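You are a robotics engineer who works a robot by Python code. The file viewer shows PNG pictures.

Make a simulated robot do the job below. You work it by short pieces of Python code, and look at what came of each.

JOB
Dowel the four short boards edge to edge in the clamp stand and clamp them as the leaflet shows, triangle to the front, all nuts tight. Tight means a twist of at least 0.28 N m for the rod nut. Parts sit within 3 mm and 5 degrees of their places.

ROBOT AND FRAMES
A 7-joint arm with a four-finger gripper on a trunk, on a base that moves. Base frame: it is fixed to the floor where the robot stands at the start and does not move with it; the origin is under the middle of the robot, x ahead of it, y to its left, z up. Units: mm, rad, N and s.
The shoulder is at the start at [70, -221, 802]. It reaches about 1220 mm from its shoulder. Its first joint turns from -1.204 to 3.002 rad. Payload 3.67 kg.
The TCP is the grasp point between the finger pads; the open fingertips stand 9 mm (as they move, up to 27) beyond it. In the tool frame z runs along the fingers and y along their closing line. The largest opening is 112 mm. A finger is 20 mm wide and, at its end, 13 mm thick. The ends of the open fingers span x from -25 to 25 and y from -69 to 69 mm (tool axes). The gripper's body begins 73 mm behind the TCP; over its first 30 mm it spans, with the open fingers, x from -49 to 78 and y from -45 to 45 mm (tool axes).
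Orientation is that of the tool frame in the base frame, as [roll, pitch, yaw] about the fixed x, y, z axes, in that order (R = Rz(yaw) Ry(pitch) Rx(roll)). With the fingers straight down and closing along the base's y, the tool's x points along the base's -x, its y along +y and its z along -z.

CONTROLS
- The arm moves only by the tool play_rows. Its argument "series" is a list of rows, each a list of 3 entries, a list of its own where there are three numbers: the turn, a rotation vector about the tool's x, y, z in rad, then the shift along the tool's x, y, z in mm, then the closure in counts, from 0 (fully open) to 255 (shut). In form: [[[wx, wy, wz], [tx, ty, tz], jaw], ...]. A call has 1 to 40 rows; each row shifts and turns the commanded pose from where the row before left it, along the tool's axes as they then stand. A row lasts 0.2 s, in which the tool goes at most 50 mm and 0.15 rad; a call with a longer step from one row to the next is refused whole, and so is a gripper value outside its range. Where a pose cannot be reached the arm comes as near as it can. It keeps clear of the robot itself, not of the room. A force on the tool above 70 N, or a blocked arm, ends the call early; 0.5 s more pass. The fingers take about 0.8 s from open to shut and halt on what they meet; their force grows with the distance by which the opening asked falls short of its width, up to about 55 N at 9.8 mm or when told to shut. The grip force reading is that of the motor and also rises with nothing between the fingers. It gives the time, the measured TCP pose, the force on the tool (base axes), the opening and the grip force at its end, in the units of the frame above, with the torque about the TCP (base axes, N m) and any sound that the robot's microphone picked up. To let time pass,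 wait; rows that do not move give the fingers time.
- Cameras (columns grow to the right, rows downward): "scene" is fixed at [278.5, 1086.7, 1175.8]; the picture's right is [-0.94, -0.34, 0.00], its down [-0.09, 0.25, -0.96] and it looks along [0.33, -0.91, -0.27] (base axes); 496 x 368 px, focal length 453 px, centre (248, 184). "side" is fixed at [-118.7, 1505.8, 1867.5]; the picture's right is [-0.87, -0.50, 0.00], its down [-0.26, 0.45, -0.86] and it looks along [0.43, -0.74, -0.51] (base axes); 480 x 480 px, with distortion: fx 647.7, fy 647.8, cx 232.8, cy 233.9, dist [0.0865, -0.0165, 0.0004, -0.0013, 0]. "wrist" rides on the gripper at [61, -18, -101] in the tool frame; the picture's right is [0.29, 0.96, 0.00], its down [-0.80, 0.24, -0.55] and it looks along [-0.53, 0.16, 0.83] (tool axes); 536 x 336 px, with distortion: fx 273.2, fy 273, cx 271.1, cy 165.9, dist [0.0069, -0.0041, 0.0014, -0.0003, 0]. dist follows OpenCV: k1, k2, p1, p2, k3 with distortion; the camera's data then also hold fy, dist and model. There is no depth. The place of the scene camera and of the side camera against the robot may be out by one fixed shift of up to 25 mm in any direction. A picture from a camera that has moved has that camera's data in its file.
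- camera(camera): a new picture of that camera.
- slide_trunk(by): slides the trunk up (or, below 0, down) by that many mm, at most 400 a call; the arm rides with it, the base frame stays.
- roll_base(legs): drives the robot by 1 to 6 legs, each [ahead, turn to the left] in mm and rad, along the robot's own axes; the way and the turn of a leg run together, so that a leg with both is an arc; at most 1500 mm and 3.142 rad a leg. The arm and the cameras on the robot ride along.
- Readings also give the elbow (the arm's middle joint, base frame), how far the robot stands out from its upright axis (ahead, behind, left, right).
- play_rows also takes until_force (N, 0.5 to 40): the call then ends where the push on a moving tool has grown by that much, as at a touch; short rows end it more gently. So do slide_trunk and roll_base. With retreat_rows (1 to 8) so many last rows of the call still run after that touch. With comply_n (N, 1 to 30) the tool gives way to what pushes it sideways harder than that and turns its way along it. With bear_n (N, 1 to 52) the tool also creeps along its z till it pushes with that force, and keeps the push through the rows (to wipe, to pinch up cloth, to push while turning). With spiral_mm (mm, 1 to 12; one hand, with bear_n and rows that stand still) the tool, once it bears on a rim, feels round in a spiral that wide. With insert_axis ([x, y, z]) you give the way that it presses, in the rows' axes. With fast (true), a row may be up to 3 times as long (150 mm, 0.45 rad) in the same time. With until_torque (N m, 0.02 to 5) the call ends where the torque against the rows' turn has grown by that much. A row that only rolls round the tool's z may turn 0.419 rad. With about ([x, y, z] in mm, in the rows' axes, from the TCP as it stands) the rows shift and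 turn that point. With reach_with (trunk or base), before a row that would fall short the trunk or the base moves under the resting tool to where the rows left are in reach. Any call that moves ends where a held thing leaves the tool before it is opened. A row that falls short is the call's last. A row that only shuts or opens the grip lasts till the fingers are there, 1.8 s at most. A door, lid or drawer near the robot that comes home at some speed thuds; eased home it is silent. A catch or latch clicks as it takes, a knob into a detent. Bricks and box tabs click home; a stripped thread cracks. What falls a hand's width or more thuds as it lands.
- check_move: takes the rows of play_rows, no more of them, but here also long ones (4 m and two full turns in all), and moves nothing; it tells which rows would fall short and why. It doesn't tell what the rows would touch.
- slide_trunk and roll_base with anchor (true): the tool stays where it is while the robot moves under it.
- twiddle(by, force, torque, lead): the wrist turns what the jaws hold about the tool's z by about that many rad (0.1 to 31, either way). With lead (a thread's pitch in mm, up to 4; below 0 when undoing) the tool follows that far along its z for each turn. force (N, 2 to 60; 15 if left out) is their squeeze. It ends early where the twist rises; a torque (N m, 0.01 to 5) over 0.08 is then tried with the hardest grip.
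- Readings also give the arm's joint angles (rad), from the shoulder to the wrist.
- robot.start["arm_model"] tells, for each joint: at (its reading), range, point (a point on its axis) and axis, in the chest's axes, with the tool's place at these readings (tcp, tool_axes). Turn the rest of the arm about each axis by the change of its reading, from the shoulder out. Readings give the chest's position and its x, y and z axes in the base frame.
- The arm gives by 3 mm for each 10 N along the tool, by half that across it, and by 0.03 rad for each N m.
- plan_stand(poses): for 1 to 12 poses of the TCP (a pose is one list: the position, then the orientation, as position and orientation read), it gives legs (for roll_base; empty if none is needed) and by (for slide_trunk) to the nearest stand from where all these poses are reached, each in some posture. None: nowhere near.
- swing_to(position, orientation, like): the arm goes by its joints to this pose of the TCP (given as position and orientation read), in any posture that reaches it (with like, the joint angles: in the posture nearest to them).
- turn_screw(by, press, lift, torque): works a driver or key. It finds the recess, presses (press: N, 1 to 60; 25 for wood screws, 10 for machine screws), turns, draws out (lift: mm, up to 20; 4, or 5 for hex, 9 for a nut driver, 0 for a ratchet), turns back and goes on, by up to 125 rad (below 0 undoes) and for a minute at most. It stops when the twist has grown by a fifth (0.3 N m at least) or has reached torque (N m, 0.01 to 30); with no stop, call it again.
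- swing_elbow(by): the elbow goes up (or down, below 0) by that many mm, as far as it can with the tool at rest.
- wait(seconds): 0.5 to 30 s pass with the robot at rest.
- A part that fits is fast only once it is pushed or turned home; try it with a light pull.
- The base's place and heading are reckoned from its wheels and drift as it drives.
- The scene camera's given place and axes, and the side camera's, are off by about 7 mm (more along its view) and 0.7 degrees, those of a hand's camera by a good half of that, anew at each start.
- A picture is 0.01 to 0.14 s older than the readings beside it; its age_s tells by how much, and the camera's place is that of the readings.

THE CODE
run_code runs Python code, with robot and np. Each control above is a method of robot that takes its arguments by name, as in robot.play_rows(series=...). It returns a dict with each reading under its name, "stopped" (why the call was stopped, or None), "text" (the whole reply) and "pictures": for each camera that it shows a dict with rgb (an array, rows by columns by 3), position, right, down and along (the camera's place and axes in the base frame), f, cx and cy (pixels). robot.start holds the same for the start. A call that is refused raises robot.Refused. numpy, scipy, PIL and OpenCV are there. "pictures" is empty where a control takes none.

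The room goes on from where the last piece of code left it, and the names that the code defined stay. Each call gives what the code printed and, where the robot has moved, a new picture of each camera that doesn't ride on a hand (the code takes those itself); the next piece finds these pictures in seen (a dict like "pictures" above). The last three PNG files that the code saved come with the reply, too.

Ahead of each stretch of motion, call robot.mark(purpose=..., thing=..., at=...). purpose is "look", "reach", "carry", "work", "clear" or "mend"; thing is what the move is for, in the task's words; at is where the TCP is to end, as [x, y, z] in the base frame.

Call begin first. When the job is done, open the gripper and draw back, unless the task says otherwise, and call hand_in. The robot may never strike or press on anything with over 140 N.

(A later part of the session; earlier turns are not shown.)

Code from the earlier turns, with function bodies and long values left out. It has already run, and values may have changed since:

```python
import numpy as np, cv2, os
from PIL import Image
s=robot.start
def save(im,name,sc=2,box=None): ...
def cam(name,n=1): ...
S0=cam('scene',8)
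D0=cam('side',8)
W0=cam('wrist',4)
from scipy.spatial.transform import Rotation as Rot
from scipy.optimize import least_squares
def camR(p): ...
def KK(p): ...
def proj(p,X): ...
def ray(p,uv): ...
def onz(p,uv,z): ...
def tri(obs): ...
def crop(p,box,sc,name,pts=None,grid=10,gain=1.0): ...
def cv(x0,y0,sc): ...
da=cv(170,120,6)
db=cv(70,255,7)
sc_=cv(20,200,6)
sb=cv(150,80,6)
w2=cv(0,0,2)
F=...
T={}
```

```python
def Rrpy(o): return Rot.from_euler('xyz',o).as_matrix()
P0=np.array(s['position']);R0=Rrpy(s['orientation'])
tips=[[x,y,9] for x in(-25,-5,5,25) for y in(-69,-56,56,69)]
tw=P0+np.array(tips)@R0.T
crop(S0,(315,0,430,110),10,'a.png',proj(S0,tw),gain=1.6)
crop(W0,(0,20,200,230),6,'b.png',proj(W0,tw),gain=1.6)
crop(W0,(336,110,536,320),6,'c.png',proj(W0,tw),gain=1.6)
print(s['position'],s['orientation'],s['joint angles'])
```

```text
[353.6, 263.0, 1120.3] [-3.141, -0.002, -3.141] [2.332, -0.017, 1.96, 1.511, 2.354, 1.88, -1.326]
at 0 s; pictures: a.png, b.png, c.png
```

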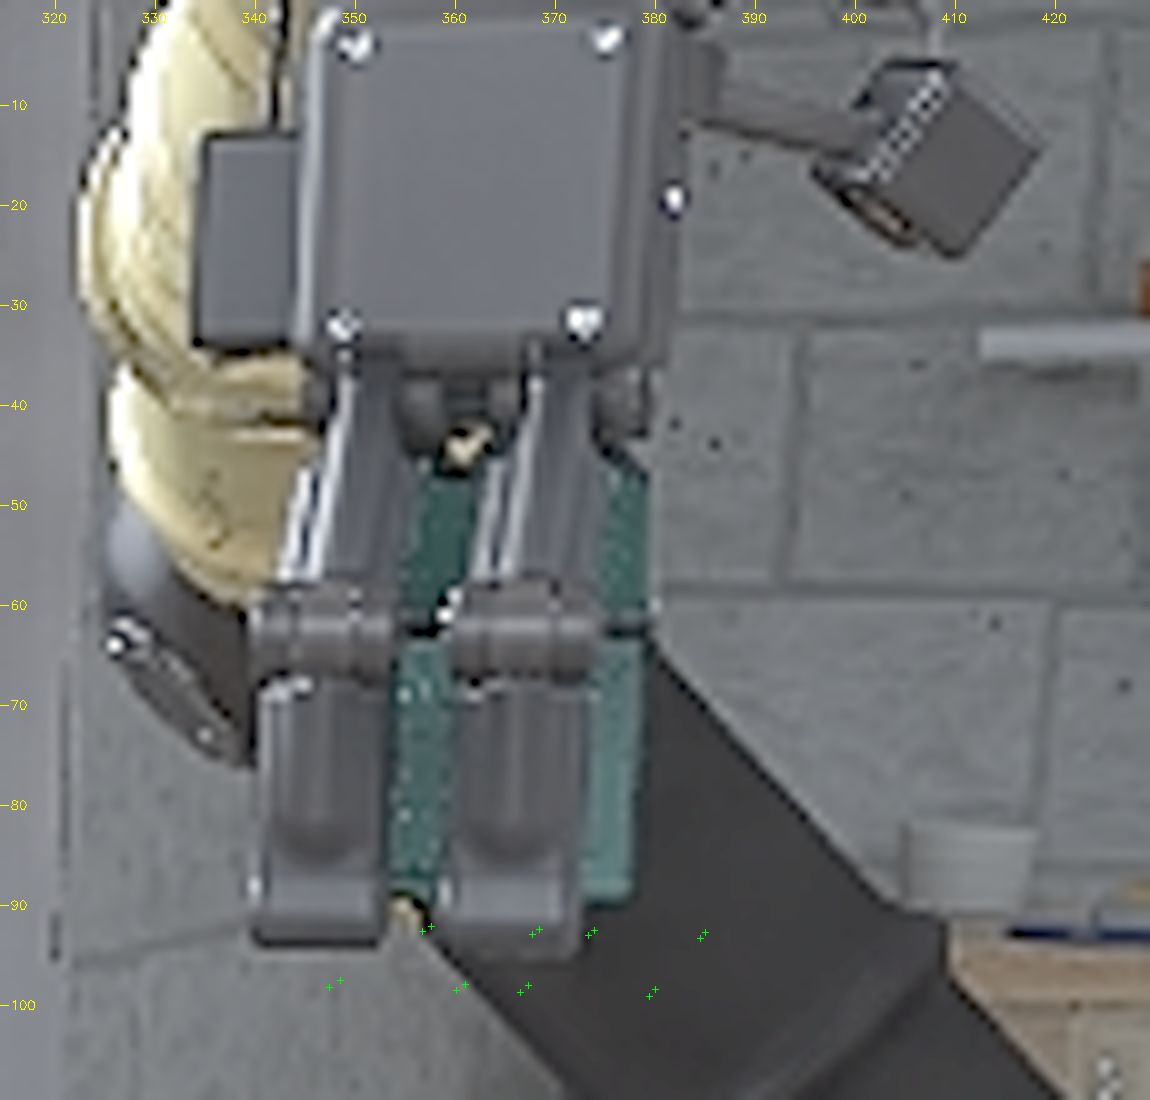

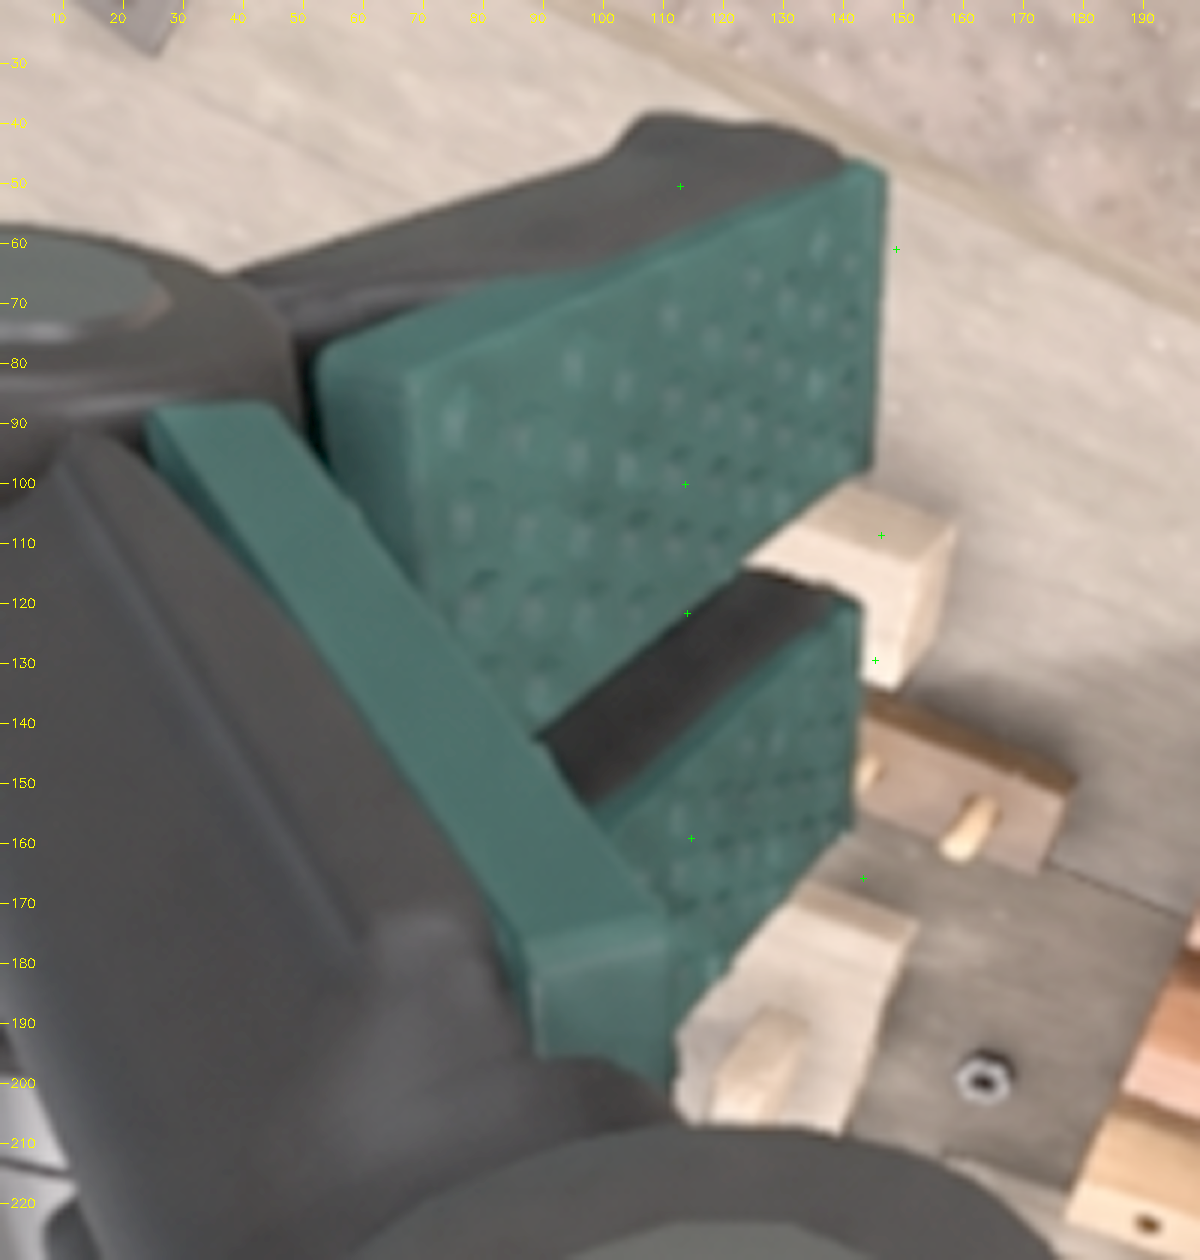

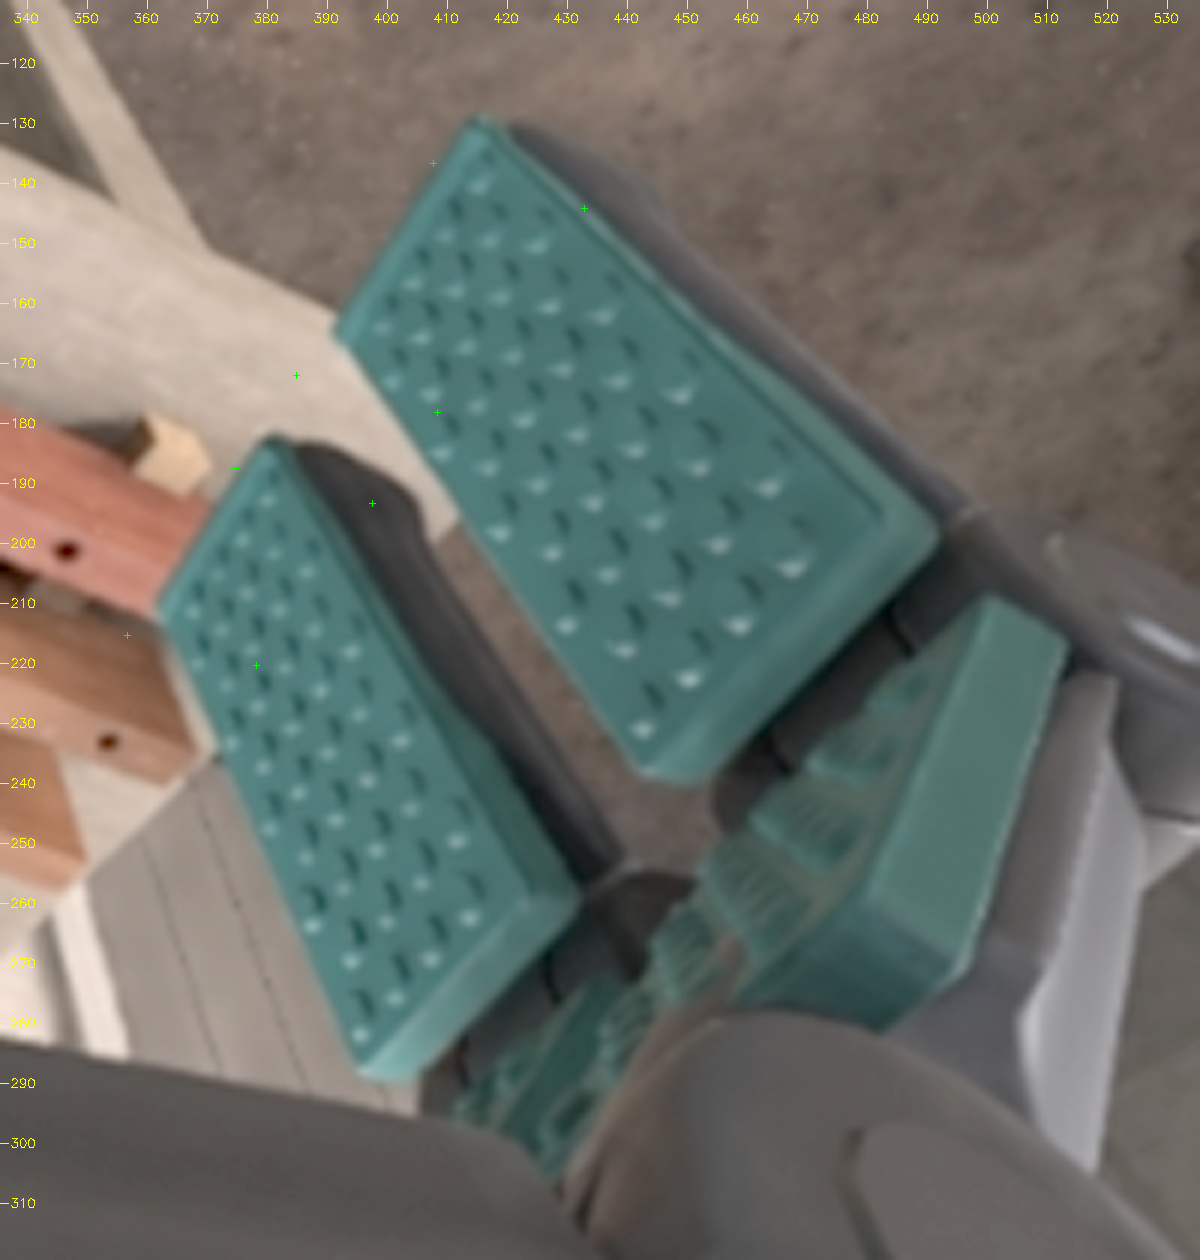

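```python
# nominal hand-eye from first picture
Rc0=camR(W0)@R0          # rows cam axes in tool frame
tc0=R0.T@(W0['position']-P0)
print(tc0,Rc0)
W0['P']=P0;W0['R']=R0;W0['name']='wrist';S0['name']='scene';D0['name']='side'
CAL={'wrist':np.zeros(6),'scene':np.zeros(6),'side':np.zeros(6)}
def fix(p,cal=None):
    cal=cal or CAL
    c=cal[p['name']]; q=dict(p)
    R=camR(p)
    Rn=Rot.from_rotvec(c[3:]).as_matrix()@R
    q['right'],q['down'],q['along']=Rn
    if p['name']=='wrist':
        Rt=R.T@Rc0   # tool axes in base
        q['position']=p['position']+Rt@c[:3]
    else: q['position']=p['position']+c[:3]
    return q
def toolpose(p):
    Rt=camR(p).T@Rc0
    return p['position']-Rt@tc0,Rt
wb=cv(0,20,6); wc=cv(336,110,6); sg=cv(315,0,10)
KN=[] # known tool-frame points: (pic, uv, tool point, sigma px)
for uv,X in [(wb(885,175),[25,-56,9]),(wb(873,470),[5,-56,9]),(wb(860,605),[-5,-56,9]),(wb(854,828),[-25,-56,9]),
             (wc(478,118),[25,56,9]),(wc(333,330),[5,56,9]),(wc(272,437),[-5,56,9]),(wc(157,607),[-25,56,9])]:
    KN.append((W0,uv,P0+R0@np.array(X,float),1.0))
for uv,X in [(sg(252,945),[-25,69,9]),(sg(380,947),[-5,69,9]),(sg(447,955),[5,69,9]),(sg(575,958),[25,69,9]),(sg(630,905),[25,-56,9])]:
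    KN.append((S0,uv,P0+R0@np.array(X,float),1.0))
for uv,X in [(da(768,668),[-25,69,9]),(da(815,678),[-5,69,9]),(da(843,686),[5,69,9]),(da(890,697),[25,69,9]),(da(1022,558),[25,-56,9])]:
    KN.append((D0,uv,P0+R0@np.array(X,float),1.0))
def BA(F,KN,T,sig=0.5):
    keys=list(F)
    def unpack(x): return {'wrist':x[0:6]*[1,1,1,.001,.001,.001],'scene':x[6:12]*[1,1,1,.001,.001,.001],'side':x[12:18]*[1,1,1,.001,.001,.001]},x[18:21],x[21:].reshape(-1,3)
    def res(x):
        cal,sh,X=unpack(x); r=[]; cache={}
        def fx(p):
            if id(p) not in cache: cache[id(p)]=fix(p,cal)
            return cache[id(p)]
        for k,Xk in zip(keys,X):
            for p,uv in F[k]: r+=list((proj(fx(p),Xk)[0]-uv)/sig)
        for p,uv,Xk,sg_ in KN: r+=list((proj(fx(p),Xk)[0]-uv)/sg_)
        r+=list(x[0:3]/3)+list(x[3:6]/5)+list((x[6:9]-sh)/6)+list(x[9:12]/9)+list((x[12:15]-sh)/6)+list(x[15:18]/9)+list(sh/12)
        return np.array(r)
    x0=np.concatenate([np.zeros(21)]+[T[k] for k in keys])
    o=least_squares(res,x0,loss='soft_l1',f_scale=2)
    cal,sh,X=unpack(o.x)
    return cal,dict(zip(keys,X)),o
CAL,T,o=BA(F,KN,T)
print({k:v*[1,1,1,1000,1000,1000] for k,v in CAL.items()})
for k in F: print(k,T[k],[np.round(proj(fix(p),T[k])[0]-uv,1) for p,uv in F[k]])
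for p,uv,X,_ in KN: print(p['name'],proj(fix(p),X)[0]-uv)
```

```text
[ 61.71 -18.72 -99.57] [[ 0.29  0.96 -0.  ]
 [-0.8   0.24 -0.55]
 [-0.53  0.16  0.83]]
{'wrist': array([-5.08,  0.28,  1.71,  0.35, -0.26,  2.22]), 'scene': array([-6.48,  3.85, -0.51,  7.32, -7.22, -2.23]), 'side': array([-6.34,  5.03, -7.1 , -3.18, -2.5 , -0.98])}
red_h1 [611.88 505.19 783.86] [array([0.1, 0.1]), array([-0.1, -0.2]), array([0. , 0.1])]
red_h2 [576.04 311.85 784.48] [array([-0.4,  0.1]), array([ 0.5, -0.1]), array([ 0.1, -0. ])]
or_h1 [693.98 561.95 783.92] [array([-0.2, -0. ]), array([ 0.3, -0. ]), array([ 0. , -0.1])]
or_h2 [651.25 328.93 784.03] [array([-0.2,  0.1]), array([ 0.3, -0.1]), array([0., 0.])]
li_h1 [813.11 432.65 784.38] [array([-0.3, -0.2]), array([ 0. , -0.3]), array([ 0.1, -0.6])]
li_h2 [771.44 204.14 784.99] [array([-0. ,  0.3]), array([ 0.3, -0.1]), array([0. , 0.3])]
apex [721.39 388.   771.63] [array([0.1, 0.1]), array([0. , 0.1]), array([-0. ,  0.2])]
red_tl [619.83 608.6  783.65] [array([-0.1, -0. ]), array([0.1, 0. ])]
red_tr [548.23 217.08 785.3 ] [array([-0.1, -0.1]), array([0.2, 0.1])]
or_tl [687.17 598.08 784.74] [array([0.1, 0. ]), array([-0.2, -0. ])]
or_bl [692.48 593.75 720.51] [array([-0.2, -0. ]), array([0.3, 0. ])]
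top_tl [752.98 588.8  788.09] [array([ 0.2, -0. ]), array([-0.4,  0. ])]
top_bl [762.36 581.51 720.46] [array([ 0.1, -0. ]), array([-0.1,  0. ])]
li_tl [820.19 578.09 788.43] [array([ 0.1, -0. ]), array([-0.1,  0. ])]
li_bl [826.28 574.84 725.28] [array([ 0.1, -0. ]), array([-0.2,  0.1])]
rodLB [ 795.9   -32.41 1057.35] [array([0.1, 0. ]), array([-0.1, -0. ])]
rodLF [ 737.6   -24.02 1057.87] [array([-0., -0.]), array([0., 0.])]
rodRB [ 746.21 -281.25 1058.93] [array([-0.1, -0. ]), array([0.1, 0.1])]
rodRF [ 692.25 -281.91 1057.91] [array([0.2, 0.1]), array([-0.2, -0.1])]
rodLFb [737.84 -25.02 773.9 ] [array([0., 0.]), array([-0., -0.])]
rodRFb [ 690.59 -280.04  774.75] [array([0.2, 0.1]), array([-0.2, -0.1])]
rodLFs [729.56  -8.91 959.35] [array([0.2, 0.1]), array([-0.2, -0.1])]
dow1 [643.67 116.19 758.1 ] [array([0., 0.]), array([-0., -0.])]
dow6 [607.76 -81.09 758.19] [array([0., 0.]), array([-0., -0.])]
caul1a [567.45  71.16 753.8 ] [array([0.1, 0. ]), array([-0.1, -0. ])]
caul1b [560.33  13.02 754.95] [array([-0., -0.]), array([0., 0.])]
nutA [541.91 -59.61 725.98] [array([-0.3, -0.2]), array([0.3, 0.2])]
nutB [ 958.47 -239.91  726.36] [array([0.3, 0.1]), array([-0.3, -0.1])]
nutC [777.79 124.56 721.79] [array([0.1, 0.2]), array([-0.1,  0.2])]
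wA [ 452.67 -128.35  721.85] [array([-0.,  0.]), array([-0.2, -0.2]), array([ 0. , -0.1])]
wB [ 424.34 -317.74  720.  ] [array([0.2, 0.1]), array([-0.2, -0.2])]
wC [957.44 -88.76 720.8 ] [array([0.3, 0.1]), array([-0.4, -0.1])]
wD [ 928.25 -528.43  712.05] [array([-0.8, -0.3]), array([0.8, 0.3])]
wrist [ 0.23 -1.14]
wrist [-0.26  0.51]
wrist [ 0.82 -0.07]
wrist [-0.1   1.07]
wrist [ 0.08 -0.6 ]
wrist [-0.08  1.03]
wrist [-0.62 -0.51]
wrist [-0.49  0.14]
scene [0.59 0.05]
scene [0.27 0.17]
scene [-0.11 -0.46]
scene [-0.1  -0.43]
scene [-0.01 -0.82]
side [0.04 0.01]
side [0.26 0.56]
side [-0.34  0.34]
side [0.03 0.75]
side [-1.08  0.51]
at 0 s; pictures: none, as the robot has not moved
```

```python
from scipy.spatial.transform import Slerp
from scipy.interpolate import CubicSpline
AM=s['arm_model']
def FK(q,chest=None):
    Rr=np.eye(3);t=np.zeros(3);pts=[]
    for a,p,ax,qq in zip(AM['at'],AM['point'],AM['axis'],q):
        p=np.array(p);ax=np.array(ax)/np.linalg.norm(ax)
        pts.append(Rr@p+t)
        Rj=Rot.from_rotvec(ax*(qq-a)).as_matrix()
        t=t+Rr@(p-Rj@p); Rr=Rr@Rj
    c=np.array(chest if chest is not None else ST['chest position'])
    return Rr@np.array(AM['tcp'])+t+c, Rr@np.array(AM['tool_axes']).T, np.array(pts)+c
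ST=dict(s); LOG=[]; PICS={}
JAW=0
def upd(r,show=True):
    global ST
    ST={k:v for k,v in r.items() if k!='pictures'}; LOG.append(ST)
    if show:
        extra=[l for l in r['text'].split('\n') if not l.split(':')[0] in ('time','position','orientation','force','moment','opening','grip_force','joint angles','elbow','trunk travel left (down, up)','robot x, y, heading','stands out','chest position','chest axes')]
        print('t',r['time'],'P',r['position'],'O',r['orientation'],'F',r['force'],'M',r['moment'],'open',r['opening'],r['grip_force'],'\n  q',r['joint angles'],'elb',r['elbow'],'chest',r['chest position'][2],'stop',r['stopped'],extra)
    return r
def cur(): return np.array(ST['position'],float),Rrpy(ST['orientation'])
def Rdown(yaw_x):
    # fingers down, tool x at azimuth yaw_x (deg)
    a=np.radians(yaw_x); x=np.array([np.cos(a),np.sin(a),0]); z=np.array([0,0,-1.])
    return np.array([x,np.cross(z,x),z]).T
def rows_from(poses,jaws,start=None):
    P,R=start or cur(); rows=[]
    for (Pn,Rn),j in zip(poses,jaws):
        rows.append([Rot.from_matrix(R.T@Rn).as_rotvec().round(5).tolist(),(R.T@(Pn-P)).round(3).tolist(),int(round(j))]); P,R=Pn,Rn
    return rows
def path(wps,step=42,astep=0.135,rnd=40,start=None,jaw0=None,ease=True):
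    # wps: list of (P,R,jaw); corners rounded by rnd mm
    P,R=start or cur(); j0=JAW if jaw0 is None else jaw0
    Ps=[P];Rs=[R];Js=[j0]
    for w in wps:
        Ps.append(np.array(w[0],float));Rs.append(w[1] if w[1] is not None else Rs[-1]);Js.append(w[2] if len(w)>2 and w[2] is not None else Js[-1])
    Ps=np.array(Ps);n=len(Ps)
    sl=Slerp(np.arange(n),Rot.from_matrix(np.array(Rs)))
    ts=np.linspace(0,n-1,200*(n-1)+1)
    D=np.array([np.interp(ts,np.arange(n),Ps[:,i]) for i in range(3)]).T
    L=np.linalg.norm(np.diff(Ps,axis=0),axis=1)
    for k in range(1,n-1):
        if min(L[k-1],L[k])<1e-3 or rnd<=0: continue
        r=min(rnd,0.45*L[k-1],0.45*L[k]); a=k-r/L[k-1]; b=k+r/L[k]
        A=Ps[k]+(Ps[k-1]-Ps[k])*r/L[k-1];B=Ps[k]+(Ps[k+1]-Ps[k])*r/L[k]
        m=(ts>a)&(ts<b); w=np.interp(ts[m],[a,k,b],[0,.5,1])[:,None]
        D[m]=(1-w)**2*A+2*w*(1-w)*Ps[k]+w**2*B
    RR=sl(ts); dr=np.linalg.norm((RR[:-1].inv()*RR[1:]).as_rotvec(),axis=1); dp=np.linalg.norm(np.diff(D,axis=0),axis=1)
    c=np.concatenate([[0],np.cumsum(np.maximum(dp/step,dr/astep)+1e-9)])
    N=max(1,int(np.ceil(c[-1])))
    if ease and N>=2:
        w=np.array([.5]+[1]*(N-1)+[.5]) if N<4 else np.array([.55]+[1]*(N-1)+[.55,.2])
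    else: w=np.ones(N)
    cs=np.cumsum(w)/w.sum()*c[-1]; tt=np.clip(np.interp(cs,c,ts),0,n-1)
    poses=[(np.array([np.interp(t,ts,D[:,i]) for i in range(3)]),sl([t]).as_matrix()[0]) for t in tt]
    jaws=np.interp(tt,np.arange(n),Js)
    return poses,jaws
def go(wps,step=42,astep=0.135,rnd=40,show=True,ease=True,**kw):
    global JAW
    poses,jaws=path(wps,step,astep,rnd,ease=ease)
    rows=rows_from(poses,jaws)
    for i in range(0,len(rows),40):
        r=robot.play_rows(series=rows[i:i+40],**kw); upd(r,show)
        JAW=rows[min(i+39,len(rows)-1)][2]
        if r['stopped']: break
    if show:
        P,R=cur(); print('  err',P-poses[-1][0],Rot.from_matrix(R@poses[-1][1].T).as_rotvec()*1000,'rows',len(rows))
    return r
def chk(wps,**kw):
    poses,jaws=path(wps,step=kw.get('step',100),astep=kw.get('astep',0.3),ease=False)
    r=robot.check_move(series=rows_from(poses,jaws)); print(r['text']); return r
def snap(name,n=3):
    p=cam('wrist',n); p['name']='wrist'; p['P'],p['R']=cur(); p['st']=ST; PICS[name]=p; return p
def mark(purpose,thing,at): robot.mark(purpose=purpose,thing=thing,at=[float(round(a,1)) for a in at])
ANG=10.35
U=np.array([np.sin(np.radians(ANG)),np.cos(np.radians(ANG)),0]);V=np.array([U[1],-U[0],0]);Z=np.array([0,0,1.])
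RB=Rdown(90-ANG)
print(FK(s['joint angles']))
chk([([664,398,900],RB),([664,398,780],RB),([664,398,900],RB),([720,100,1150],RB),([742,-155,1150],RB),([742,-155,820],RB)])
chk([([797,375,900],RB),([797,375,780],RB),([797,375,900],RB),([720,100,1150],RB),([742,-155,1150],RB),([742,-155,880],RB)])
```

```text
(array([ 353.52,  263.85, 1120.35]), array([[-1.,  0.,  0.],
       [ 0.,  1.,  0.],
       [-0.,  0., -1.]]), array([[  70.1 , -136.  ,  802.7 ],
       [  70.1 , -221.3 ,  802.7 ],
       [ 183.01, -218.69,  910.29],
       [ 436.45, -178.65, 1171.04],
       [ 428.18,  -38.03, 1242.41],
       [ 353.33,  263.75, 1341.85],
       [ 353.38,  263.78, 1286.85]]))
every row is in reach
every row is in reach
at 0 s; pictures: scene, side
```

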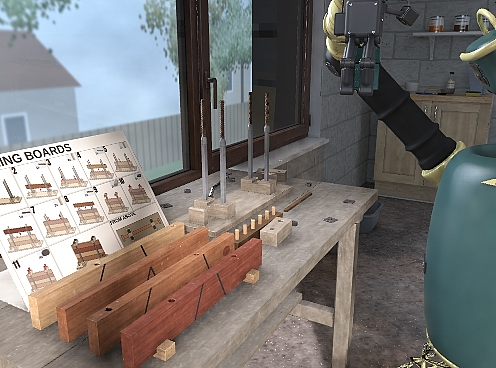

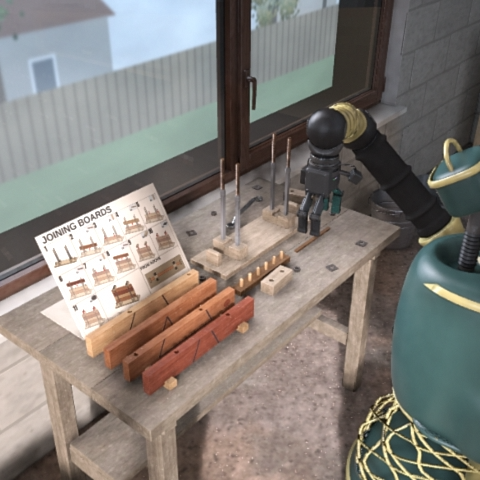

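```python
PICS['W0']=W0; W0['st']=dict(s)
mark('reach','bottom board',[664,398,781])
go([([540,345,1010],Rdown(125),60)])
p=snap('a1'); save(p['rgb'],'a.png',2.5)
print(toolpose(p)[0],FK(ST['joint angles'])[0])
go([([664,398,880],RB,135)])
p=snap('a2'); save(p['rgb'],'b.png',2.5)
print(toolpose(p)[0],FK(ST['joint angles'])[0])
```

```text
t 2.8 P [541.1, 345.5, 1008.3] O [3.14, 0.0, 2.181] F [-1.0, 0.0, -0.1] M [-0.06, -0.02, -0.01] open 85.6 0.1 
  q [2.337, -0.127, 1.534, 1.258, 2.337, 1.672, -0.77] elb [439.7, -117.2, 1157.2] chest 802.6 stop None ["joints allow a turn about the tool's z of: [4.014, -2.443]"]
  err [ 1.1  0.5 -1.7] [ 0.91 -1.3  -0.66] rows 10
[ 541.07  344.81 1011.31] [ 540.6   346.09 1009.36]
t 5.2 P [662.9, 399.3, 880.5] O [3.14, 0.0, 1.386] F [-0.2, 0.1, 0.0] M [0.01, 0.0, 0.02] open 52.4 0.1 
  q [2.22, -0.288, 1.285, 1.019, 2.344, 1.545, -0.185] elb [464.0, -39.8, 1089.4] chest 802.6 stop None ["joints allow a turn about the tool's z of: [0.698, -2.967]"]
  err [-1.1  1.3  0.5] [-0.29 -1.57 -4.15] rows 8
[663.89 397.64 880.6 ] [663.15 398.57 880.67]
at 5 s; pictures: scene, side, a.png, b.png
```

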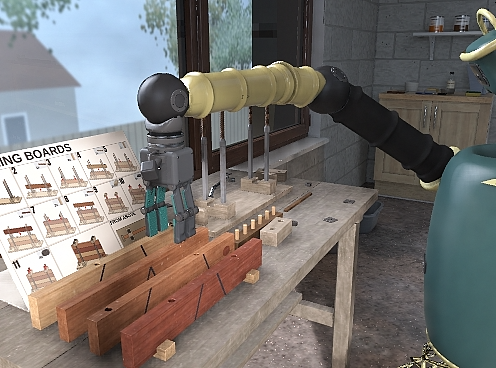

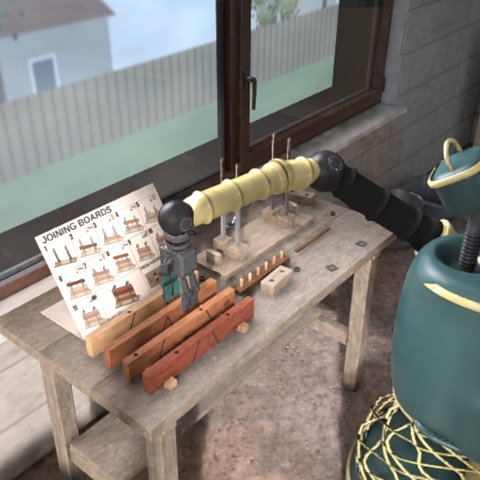

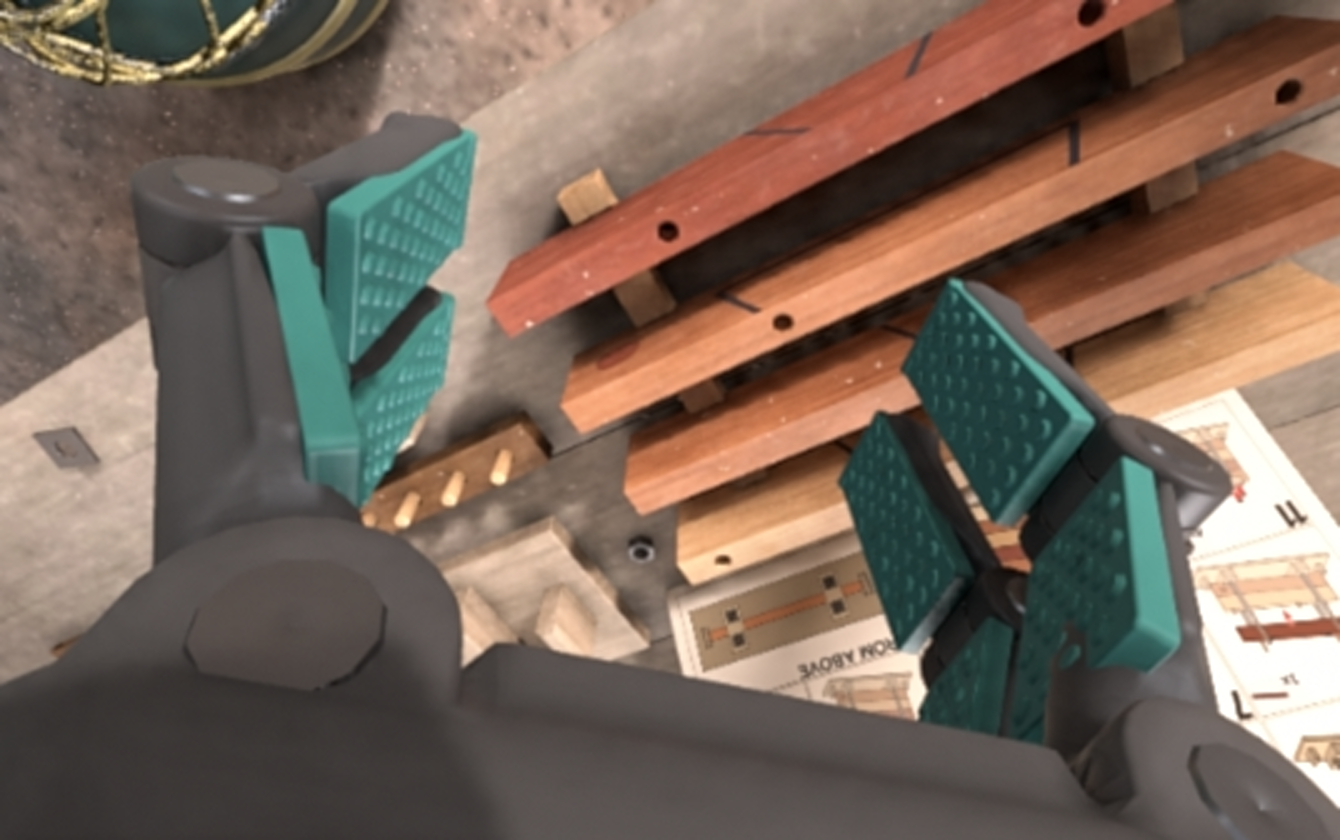

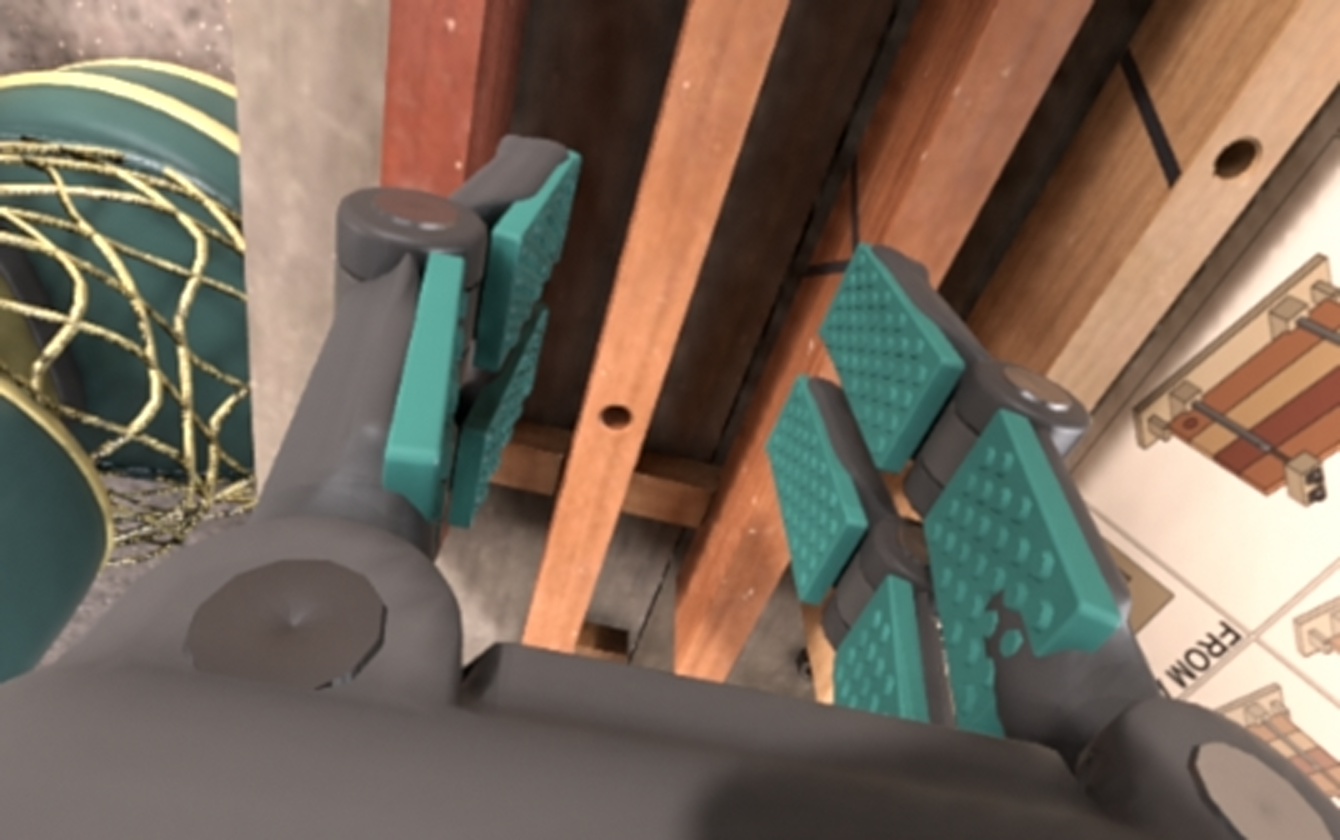

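```python
PICS['S0']=S0;PICS['D0']=D0
def pj(c,X):
    # c=(C,R,K,d) fast projection
    C,R,K,d=c; Xc=(np.atleast_2d(X)-C)@R.T; x=Xc[:,0]/Xc[:,2];y=Xc[:,1]/Xc[:,2]; r2=x*x+y*y
    k=1+d[0]*r2+d[1]*r2*r2
    return np.stack([K[0,0]*(x*k+2*d[2]*x*y+d[3]*(r2+2*x*x))+K[0,2],K[1,1]*(y*k+d[2]*(r2+2*y*y)+2*d[3]*x*y)+K[1,2]],1)
def undist(p,uv):
    K,d=KK(p); n=cv2.undistortPoints(np.array(uv,float).reshape(-1,1,2),K,d).reshape(-1,2); return np.c_[n,np.ones(len(n))]
TC=np.array([61,-18,-101.])
def rv(w): return cv2.Rodrigues(np.array(w,float)*1e-3)[0]
def prior_pose(p):
    if 'pp' not in p:
        st=p['st']; Rt=camR(p).T@Rc0
        Pa=p['position']-Rt@TC
        Pf,Rf,_=FK(st['joint angles'],[0.1,0,st['chest position'][2]])
        Pm=(Pa+np.array(st['position'])+Pf)/3
        Rm=Rot.from_matrix(np.array([Rt,Rrpy(st['orientation']),Rf])).mean().as_matrix()
        p['pp']=(Pm,Rm)
    return p['pp']
PAR={'he':CAL['wrist']*[1,1,1,1e3,1e3,1e3]+np.r_[tc0-TC,0,0,0],'scene':CAL['scene']*[1,1,1,1e3,1e3,1e3],'side':CAL['side']*[1,1,1,1e3,1e3,1e3]}
PRI={'he':(np.zeros(6),np.array([4,4,4,6,6,6.])),'scene':(np.zeros(6),np.array([14,14,14,9,9,9.])),'side':(np.zeros(6),np.array([14,14,14,9,9,9.]))}
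def par(name,val,sig=50.,mean=None):
    val=np.atleast_1d(np.array(val,float)); PAR[name]=val.copy(); PRI[name]=(val.copy() if mean is None else np.array(mean,float),np.ones(len(val))*sig)
def tp(n,A=None):
    A=A or PAR; p=PICS[n]; P,R=prior_pose(p)
    if 'p_'+n not in PAR: par('p_'+n,np.zeros(6),np.array([.6,.6,.6,1.3,1.3,1.3]))
    d=A['p_'+n] if 'p_'+n in A else PAR['p_'+n]
    return P+d[:3],rv(d[3:])@R
def cm(n,A=None):
    A=A or PAR; p=PICS[n]; K,d=KK(p)
    if p['name']=='wrist':
        P,R=tp(n,A); h=A['he']
        return P+R@(TC+h[:3]),rv(h[3:])@Rc0@R.T,K,d
    h=A[p['name']]
    if 'R0' not in p: p['R0']=camR(p)
    return p['position']+h[:3],rv(h[3:])@p['R0'],K,d
def ray2(n,uv):
    C,R,K,d=cm(n); v=undist(PICS[n],uv)@R; return C,v/np.linalg.norm(v,axis=1)[:,None]
def atz(n,uv,z):
    C,v=ray2(n,uv); X=C+v*((z-C[2])/v[:,2])[:,None]; return X[0] if len(X)==1 else X
class Rec(dict):
    def __init__(s_,d): super().__init__(d); s_.used=set()
    def __getitem__(s_,k): s_.used.add(k); return dict.__getitem__(s_,k)
OBS={}
def opt(key,n,uv,fn,sig=0.4): 
    if PICS[n]['name']=='wrist': tp(n)
    OBS[key]=('p',n,np.atleast_2d(np.array(uv,float)),fn,sig)
def oln(key,n,uv,fn,sig=0.4):
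    if PICS[n]['name']=='wrist': tp(n)
    OBS[key]=('l',n,undist(PICS[n],uv),fn,sig*np.sqrt(max(1,len(uv)/3)))
def ores(o,A):
    t,n,uv,fn,sig=o
    if t=='f': return np.atleast_1d(fn(A))/sig
    c=cm(n,A)
    if t=='p': return ((pj(c,fn(A))-uv)/sig).ravel()
    a,b=fn(A); l=np.cross(c[1]@(a-c[0]),c[1]@(b-c[0])); l=l/np.hypot(l[0],l[1])
    return uv@l*c[2][0,0]/sig
def solve(free=None,it=8,show=True,keys=None):
    keys=keys or list(OBS); dep={}
    for k in keys:
        A=Rec(PAR); ores(OBS[k],A); dep[k]=A.used
    names=[n for n in PAR if any(n in d for d in dep.values()) and (free is None or n in free)]
    keys=[k for k in keys if dep[k]&set(names)]
    off=np.cumsum([0]+[len(PAR[n]) for n in names]); ix=dict(zip(names,off)); N=off[-1]
    for _ in range(it):
        H=np.zeros((N,N));g=np.zeros(N)
        for n in names:
            m,sg=PRI[n]; i=ix[n]+np.arange(len(m)); H[i,i]+=1/sg**2; g[i]+=(PAR[n]-m)/sg**2
        for k in keys:
            o=OBS[k]; r=ores(o,PAR); cols=[];J=[]
            for n in dep[k]:
                if n not in ix: continue
                for j in range(len(PAR[n])):
                    v=PAR[n][j]; PAR[n][j]=v+1e-3; J.append((ores(o,PAR)-r)/1e-3); PAR[n][j]=v; cols.append(ix[n]+j)
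            J=np.array(J).T; sc=np.sqrt(max(1,len(r)/3)) if o[0]=='l' else 1
            w=1/np.sqrt(1+(r*sc/2)**2)
            H[np.ix_(cols,cols)]+=J.T@(J*w[:,None]); g[cols]+=J.T@(r*w)
        dx=-np.linalg.solve(H,g)
        for n in names: PAR[n]=PAR[n]+dx[ix[n]:ix[n]+len(PAR[n])]
        if np.abs(dx).max()<0.01: break
    sd=np.sqrt(np.diag(np.linalg.inv(H))); global SD
    SD={n:sd[ix[n]:ix[n]+len(PAR[n])] for n in names}
    if show:
        for k in keys:
            o=OBS[k]; r=ores(o,PAR)*o[4]
            if np.sqrt(np.mean(r**2))>(0.8 if show is True else show): print('  res',k,np.round(r,1) if len(r)<5 else (round(r.mean(),2),round(r.std(),2)))
def sh(*names):
    for n in names: print(n,PAR[n],'+-',SD.get(n))
from scipy.ndimage import map_coordinates
def edge(n,a,b,w=3,step=2.0,pol=0,minc=4,uvmode=False,wt=None):
    c=cm(n); im=PICS[n]['rgb'].astype(float)
    e=pj(c,np.array([a,b])); m=int(max(3,min(60,np.linalg.norm(e[1]-e[0])/step)))
    t=np.linspace(0,1,m)[:,None]; X=a+(b-a)*t; uv=pj(c,X); tg=pj(c,X+(b-a)*1e-3)-uv; tg/=np.linalg.norm(tg,axis=1)[:,None]; nn=np.c_[-tg[:,1],tg[:,0]]
    ss=np.arange(-w-1,w+1.01,0.25); out=[]
    G=[];ok=[]
    for q,d,tt in zip(uv,nn,tg):
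        if not(3<q[0]<im.shape[1]-4 and 2<q[1]<im.shape[0]-3): continue
        pr=0
        for o_ in(-1,0,1):
            pts=q+ss[:,None]*d+o_*tt
            pr=pr+np.stack([map_coordinates(im[:,:,k],[pts[:,1],pts[:,0]],order=1,mode='nearest') for k in range(3)],1)/3
        gr=(pr[6:]-pr[:-6])/1.5
        gm=np.linalg.norm(gr,axis=1) if pol==0 and wt is None else (gr@np.array(wt if wt is not None else [.58,.58,.58]))*(pol or 1)
        i=np.argmax(gm)
        if gm[i]<minc or i==0 or i==len(gm)-1: continue
        lo=i
        while lo>0 and gm[lo-1]>0.6*gm[i]: lo-=1
        hi=i
        while hi<len(gm)-1 and gm[hi+1]>0.6*gm[i]: hi+=1
        ww=gm[lo:hi+1]-0.6*gm[i]; s0=(ss[3:-3][lo:hi+1]*ww).sum()/ww.sum()
        out.append(q+s0*d)
    out=np.array(out)
    if len(out)>=5:
        for _ in range(2):
            nu=undist(PICS[n],out)[:,:2]*c[2][0,0]
            vx,vy,x0,y0=cv2.fitLine(nu.astype(np.float32),cv2.DIST_L1,0,0.01,0.01).ravel()
            d=(nu[:,0]-x0)*vy-(nu[:,1]-y0)*vx; out=out[np.abs(d)<max(0.5,2.5*np.median(np.abs(d)))]
    return out
EP={}
def oedge(key,n,fn,t0=0.05,t1=0.95,sig=0.4,**kw):
    a,b=fn(PAR); e=edge(n,a+(b-a)*t0,a+(b-a)*t1,**kw)
    if len(e)>=3: oln(key,n,e,fn,sig); EP.setdefault(n,{})[key]=e
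    else: print('no edge',key); OBS.pop(key,None)
def blob(n,uv,r,dark=True):
    im=PICS[n]['rgb'].astype(float).mean(2); c=np.array(uv,float)
    for _ in range(3):
        pts=[]
        for a in np.linspace(0,2*np.pi,32,endpoint=False):
            d=np.array([np.cos(a),np.sin(a)]); ss=np.arange(0.35*r,1.6*r+1,0.25); q=c+ss[:,None]*d
            pr=map_coordinates(im,[q[:,1],q[:,0]],order=1,mode='nearest'); g=(pr[4:]-pr[:-4])*(1 if dark else -1)
            i=np.argmax(g); lo=max(0,i-3);hi=min(len(g),i+4); ww=np.maximum(g[lo:hi]-0.6*g[i],0)+1e-9
            pts.append(c+d*(ss[2:-2][lo:hi]*ww).sum()/ww.sum())
        e=cv2.fitEllipse(np.array(pts,np.float32)); c=np.array(e[0])
    return c,e[1]
def view(n,name,box=None,sc=2.5,segs=(),pts=None,gain=1.0,ep=False):
    p=PICS[n]; h,w=p['rgb'].shape[:2]; box=box or (0,0,w,h); c=cm(n)
    box=(max(0,int(box[0])),max(0,int(box[1])),min(w,int(box[2])),min(h,int(box[3])))
    crop(p,box,sc,name,None if pts is None else pj(c,np.array(pts,float)),grid=10 if sc>=4 else 20,gain=gain)
    im=np.array(Image.open(name))
    for a,b in segs:
        X=a+(b-a)*np.linspace(0,1,12)[:,None]
        X=X[((X-c[0])@c[1].T)[:,2]>20]
        if len(X)<2: continue
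        q=(pj(c,X)-box[:2]+0.5)*sc-0.5
        if np.abs(q).max()<2e4: cv2.polylines(im,[np.round(q*8).astype(np.int32)],False,(0,255,255),1,cv2.LINE_AA,3)
    if ep:
        for e in EP.get(n,{}).values():
            for q in (e-box[:2]+0.5)*sc-0.5: cv2.circle(im,(int(round(q[0])),int(round(q[1]))),1,(255,0,255),-1)
    Image.fromarray(im).save(name)
# boards: params = centre x,y, yaw(mrad, from ANG); shared: top z, length, thickness, height
def axes(dy): 
    a=np.radians(ANG)-dy*1e-3; return np.array([np.sin(a),np.cos(a),0]),np.array([np.cos(a),-np.sin(a),0])
par('bd',[784,400,20,60],[3,5,2,4])
for k,c in dict(red=(594,409),org=(664,398),top=(731,386),lig=(797,375)).items(): par(k,[c[0],c[1],0],[20,20,20])
par('h_org',[166,-71]);par('h_lig',[60,-173]);par('h_red',[98,-98])
def bp(k,u,v,z=0,A=None):
    A=A or PAR; c=A[k];uu,vv=axes(c[2]); return np.array([c[0],c[1],A['bd'][0]+z])+u*uu+v*vv
def bc(k,su,sv,sz=0): return lambda A: bp(k,su*A['bd'][1]/2,sv*A['bd'][2]/2,-sz*A['bd'][3],A)
def bh(k,i): return lambda A: bp(k,A['h_'+k][i],0,0,A)
def seg(f,g): return lambda A:(f(A),g(A))
nm={id(S0):'S0',id(D0):'D0',id(W0):'W0'}
for k,(b,i) in dict(red_h1=('red',0),red_h2=('red',1),or_h1=('org',0),or_h2=('org',1),li_h1=('lig',0),li_h2=('lig',1)).items():
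    for p,uv in F[k]: opt(k+nm[id(p)],nm[id(p)],uv,bh(b,i),0.5)
for k,f in dict(red_tl=bc('red',1,-1),red_tr=bc('red',-1,-1),or_tl=bc('org',1,-1),or_bl=bc('org',1,-1,1),top_tl=bc('top',1,-1),top_bl=bc('top',1,-1,1),li_tl=bc('lig',1,-1),li_bl=bc('lig',1,-1,1)).items():
    for p,uv in F[k]: opt(k+nm[id(p)],nm[id(p)],uv,f,0.7)
def pt(k): return lambda A:A[k]
for k in ['apex','rodLB','rodLF','rodRB','rodRF','rodLFb','rodRFb','dow1','dow6','caul1a','caul1b','nutA','nutB','nutC','wA','wB','wC','wD']:
    par(k,T[k])
    for p,uv in F[k]: opt(k+nm[id(p)],nm[id(p)],uv,pt(k),0.5)
def tf(n,X): return lambda A:(lambda PR:PR[0]+PR[1]@(X(A) if callable(X) else np.array(X,float)))(tp(n,A))
for i,(p,uv,X,_) in enumerate(KN): opt('kn%d'%i,nm[id(p)],uv,tf('W0',np.round(R0.T@(X-P0))),1.0)
w25=cv(0,0,2.5)
for n,k,f,uv,r in [('a1','red_h2',bh('red',1),(668,231),4.2),('a1','red_h1',bh('red',0),(1091,12),5),('a1','or_h1',bh('org',0),(1288,92),5),('a1','or_h2',bh('org',1),(783,322),3.8),('a1','li_h2',bh('lig',1),(722,560),2.5),
    ('a2','or_h2',bh('org',1),(615,416),5.5),('a2','li_h1',bh('lig',0),(1237,158),8.5)]:
    c,ax=blob(n,w25(*uv),r); print(n,k,c-w25(*uv),ax); opt(k+n,n,c,f,0.3)
opt('nutCa1','a1',w25(641,549),pt('nutC'),.7);opt('wAa1','a1',w25(66,447),pt('wA'),.7)
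for k,b,sv,uv in [('r1','red',-1,(488,301)),('r2','red',1,(510,336)),('o1','org',-1,(561,406)),('o2','org',1,(582,435)),('t1','top',-1,(624,492)),('t2','top',1,(641,516)),('l2','lig',1,(692,586))]:
    opt(k+'a1','a1',w25(*uv),bc(b,-1,sv),0.8)
solve(); sh('he','bd','red','org','top','lig','h_org','h_lig','h_red','p_a1','p_a2','p_W0')
def bsegs(k): 
    c=[bc(k,*a)(PAR) for a in[(1,1),(1,-1),(-1,-1),(-1,1)]]; return [(c[i],c[(i+1)%4]) for i in range(4)]
allb=sum([bsegs(k) for k in('red','org','top','lig')],[])
view('a1','a.png',segs=allb);view('a2','b.png',segs=allb)
```

```text
a1 red_h2 [-0.14  0.14] (7.9026336669921875, 8.319701194763184)
a1 red_h1 [ 0.01 -0.33] (8.610498428344727, 14.244200706481934)
a1 or_h1 [-0.18 -0.17] (7.490631580352783, 11.973563194274902)
a1 or_h2 [-0.27  0.03] (6.361471176147461, 8.055903434753418)
a1 li_h2 [ 0.16 -0.13] (3.7906343936920166, 6.343057632446289)
a2 or_h2 [0.27 0.23] (9.565173149108887, 11.960095405578613)
a2 li_h1 [-0.38 -0.08] (11.871149063110352, 21.482627868652344)
  res kn0 [ 0.3 -1.2]
he [-4.59 -0.24  2.95 -2.18  0.41  2.55] +- [0.29 0.35 0.32 1.84 2.04 2.07]
bd [785.86 398.    21.45  59.84] +- [0.99 1.31 0.78 0.85]
red [592.02 409.22   1.09] +- [0.58 0.9  2.82]
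org [660.84 396.13   0.2 ] +- [0.61 0.88 2.93]
top [730.28 383.2    2.38] +- [1.05 1.02 4.5 ]
lig [798.6  371.39   2.03] +- [0.93 1.08 3.84]
h_org [165.5  -69.31] +- [0.86 0.72]
h_lig [  60.04 -171.51] +- [0.92 0.97]
h_red [ 95.32 -99.77] +- [0.79 0.78]
p_a1 [-0.04  0.16  0.28  0.12  0.16  0.19] +- [0.47 0.47 0.51 1.16 1.2  1.13]
p_a2 [ 0.13 -0.07 -0.21 -0.08  0.11  0.2 ] +- [0.53 0.52 0.54 1.28 1.28 1.26]
p_W0 [-0.08 -0.07 -0.12  0.15  0.09 -0.12] +- [0.55 0.55 0.53 1.22 1.19 1.1 ]
at 5 s; pictures: a.png, b.png
```

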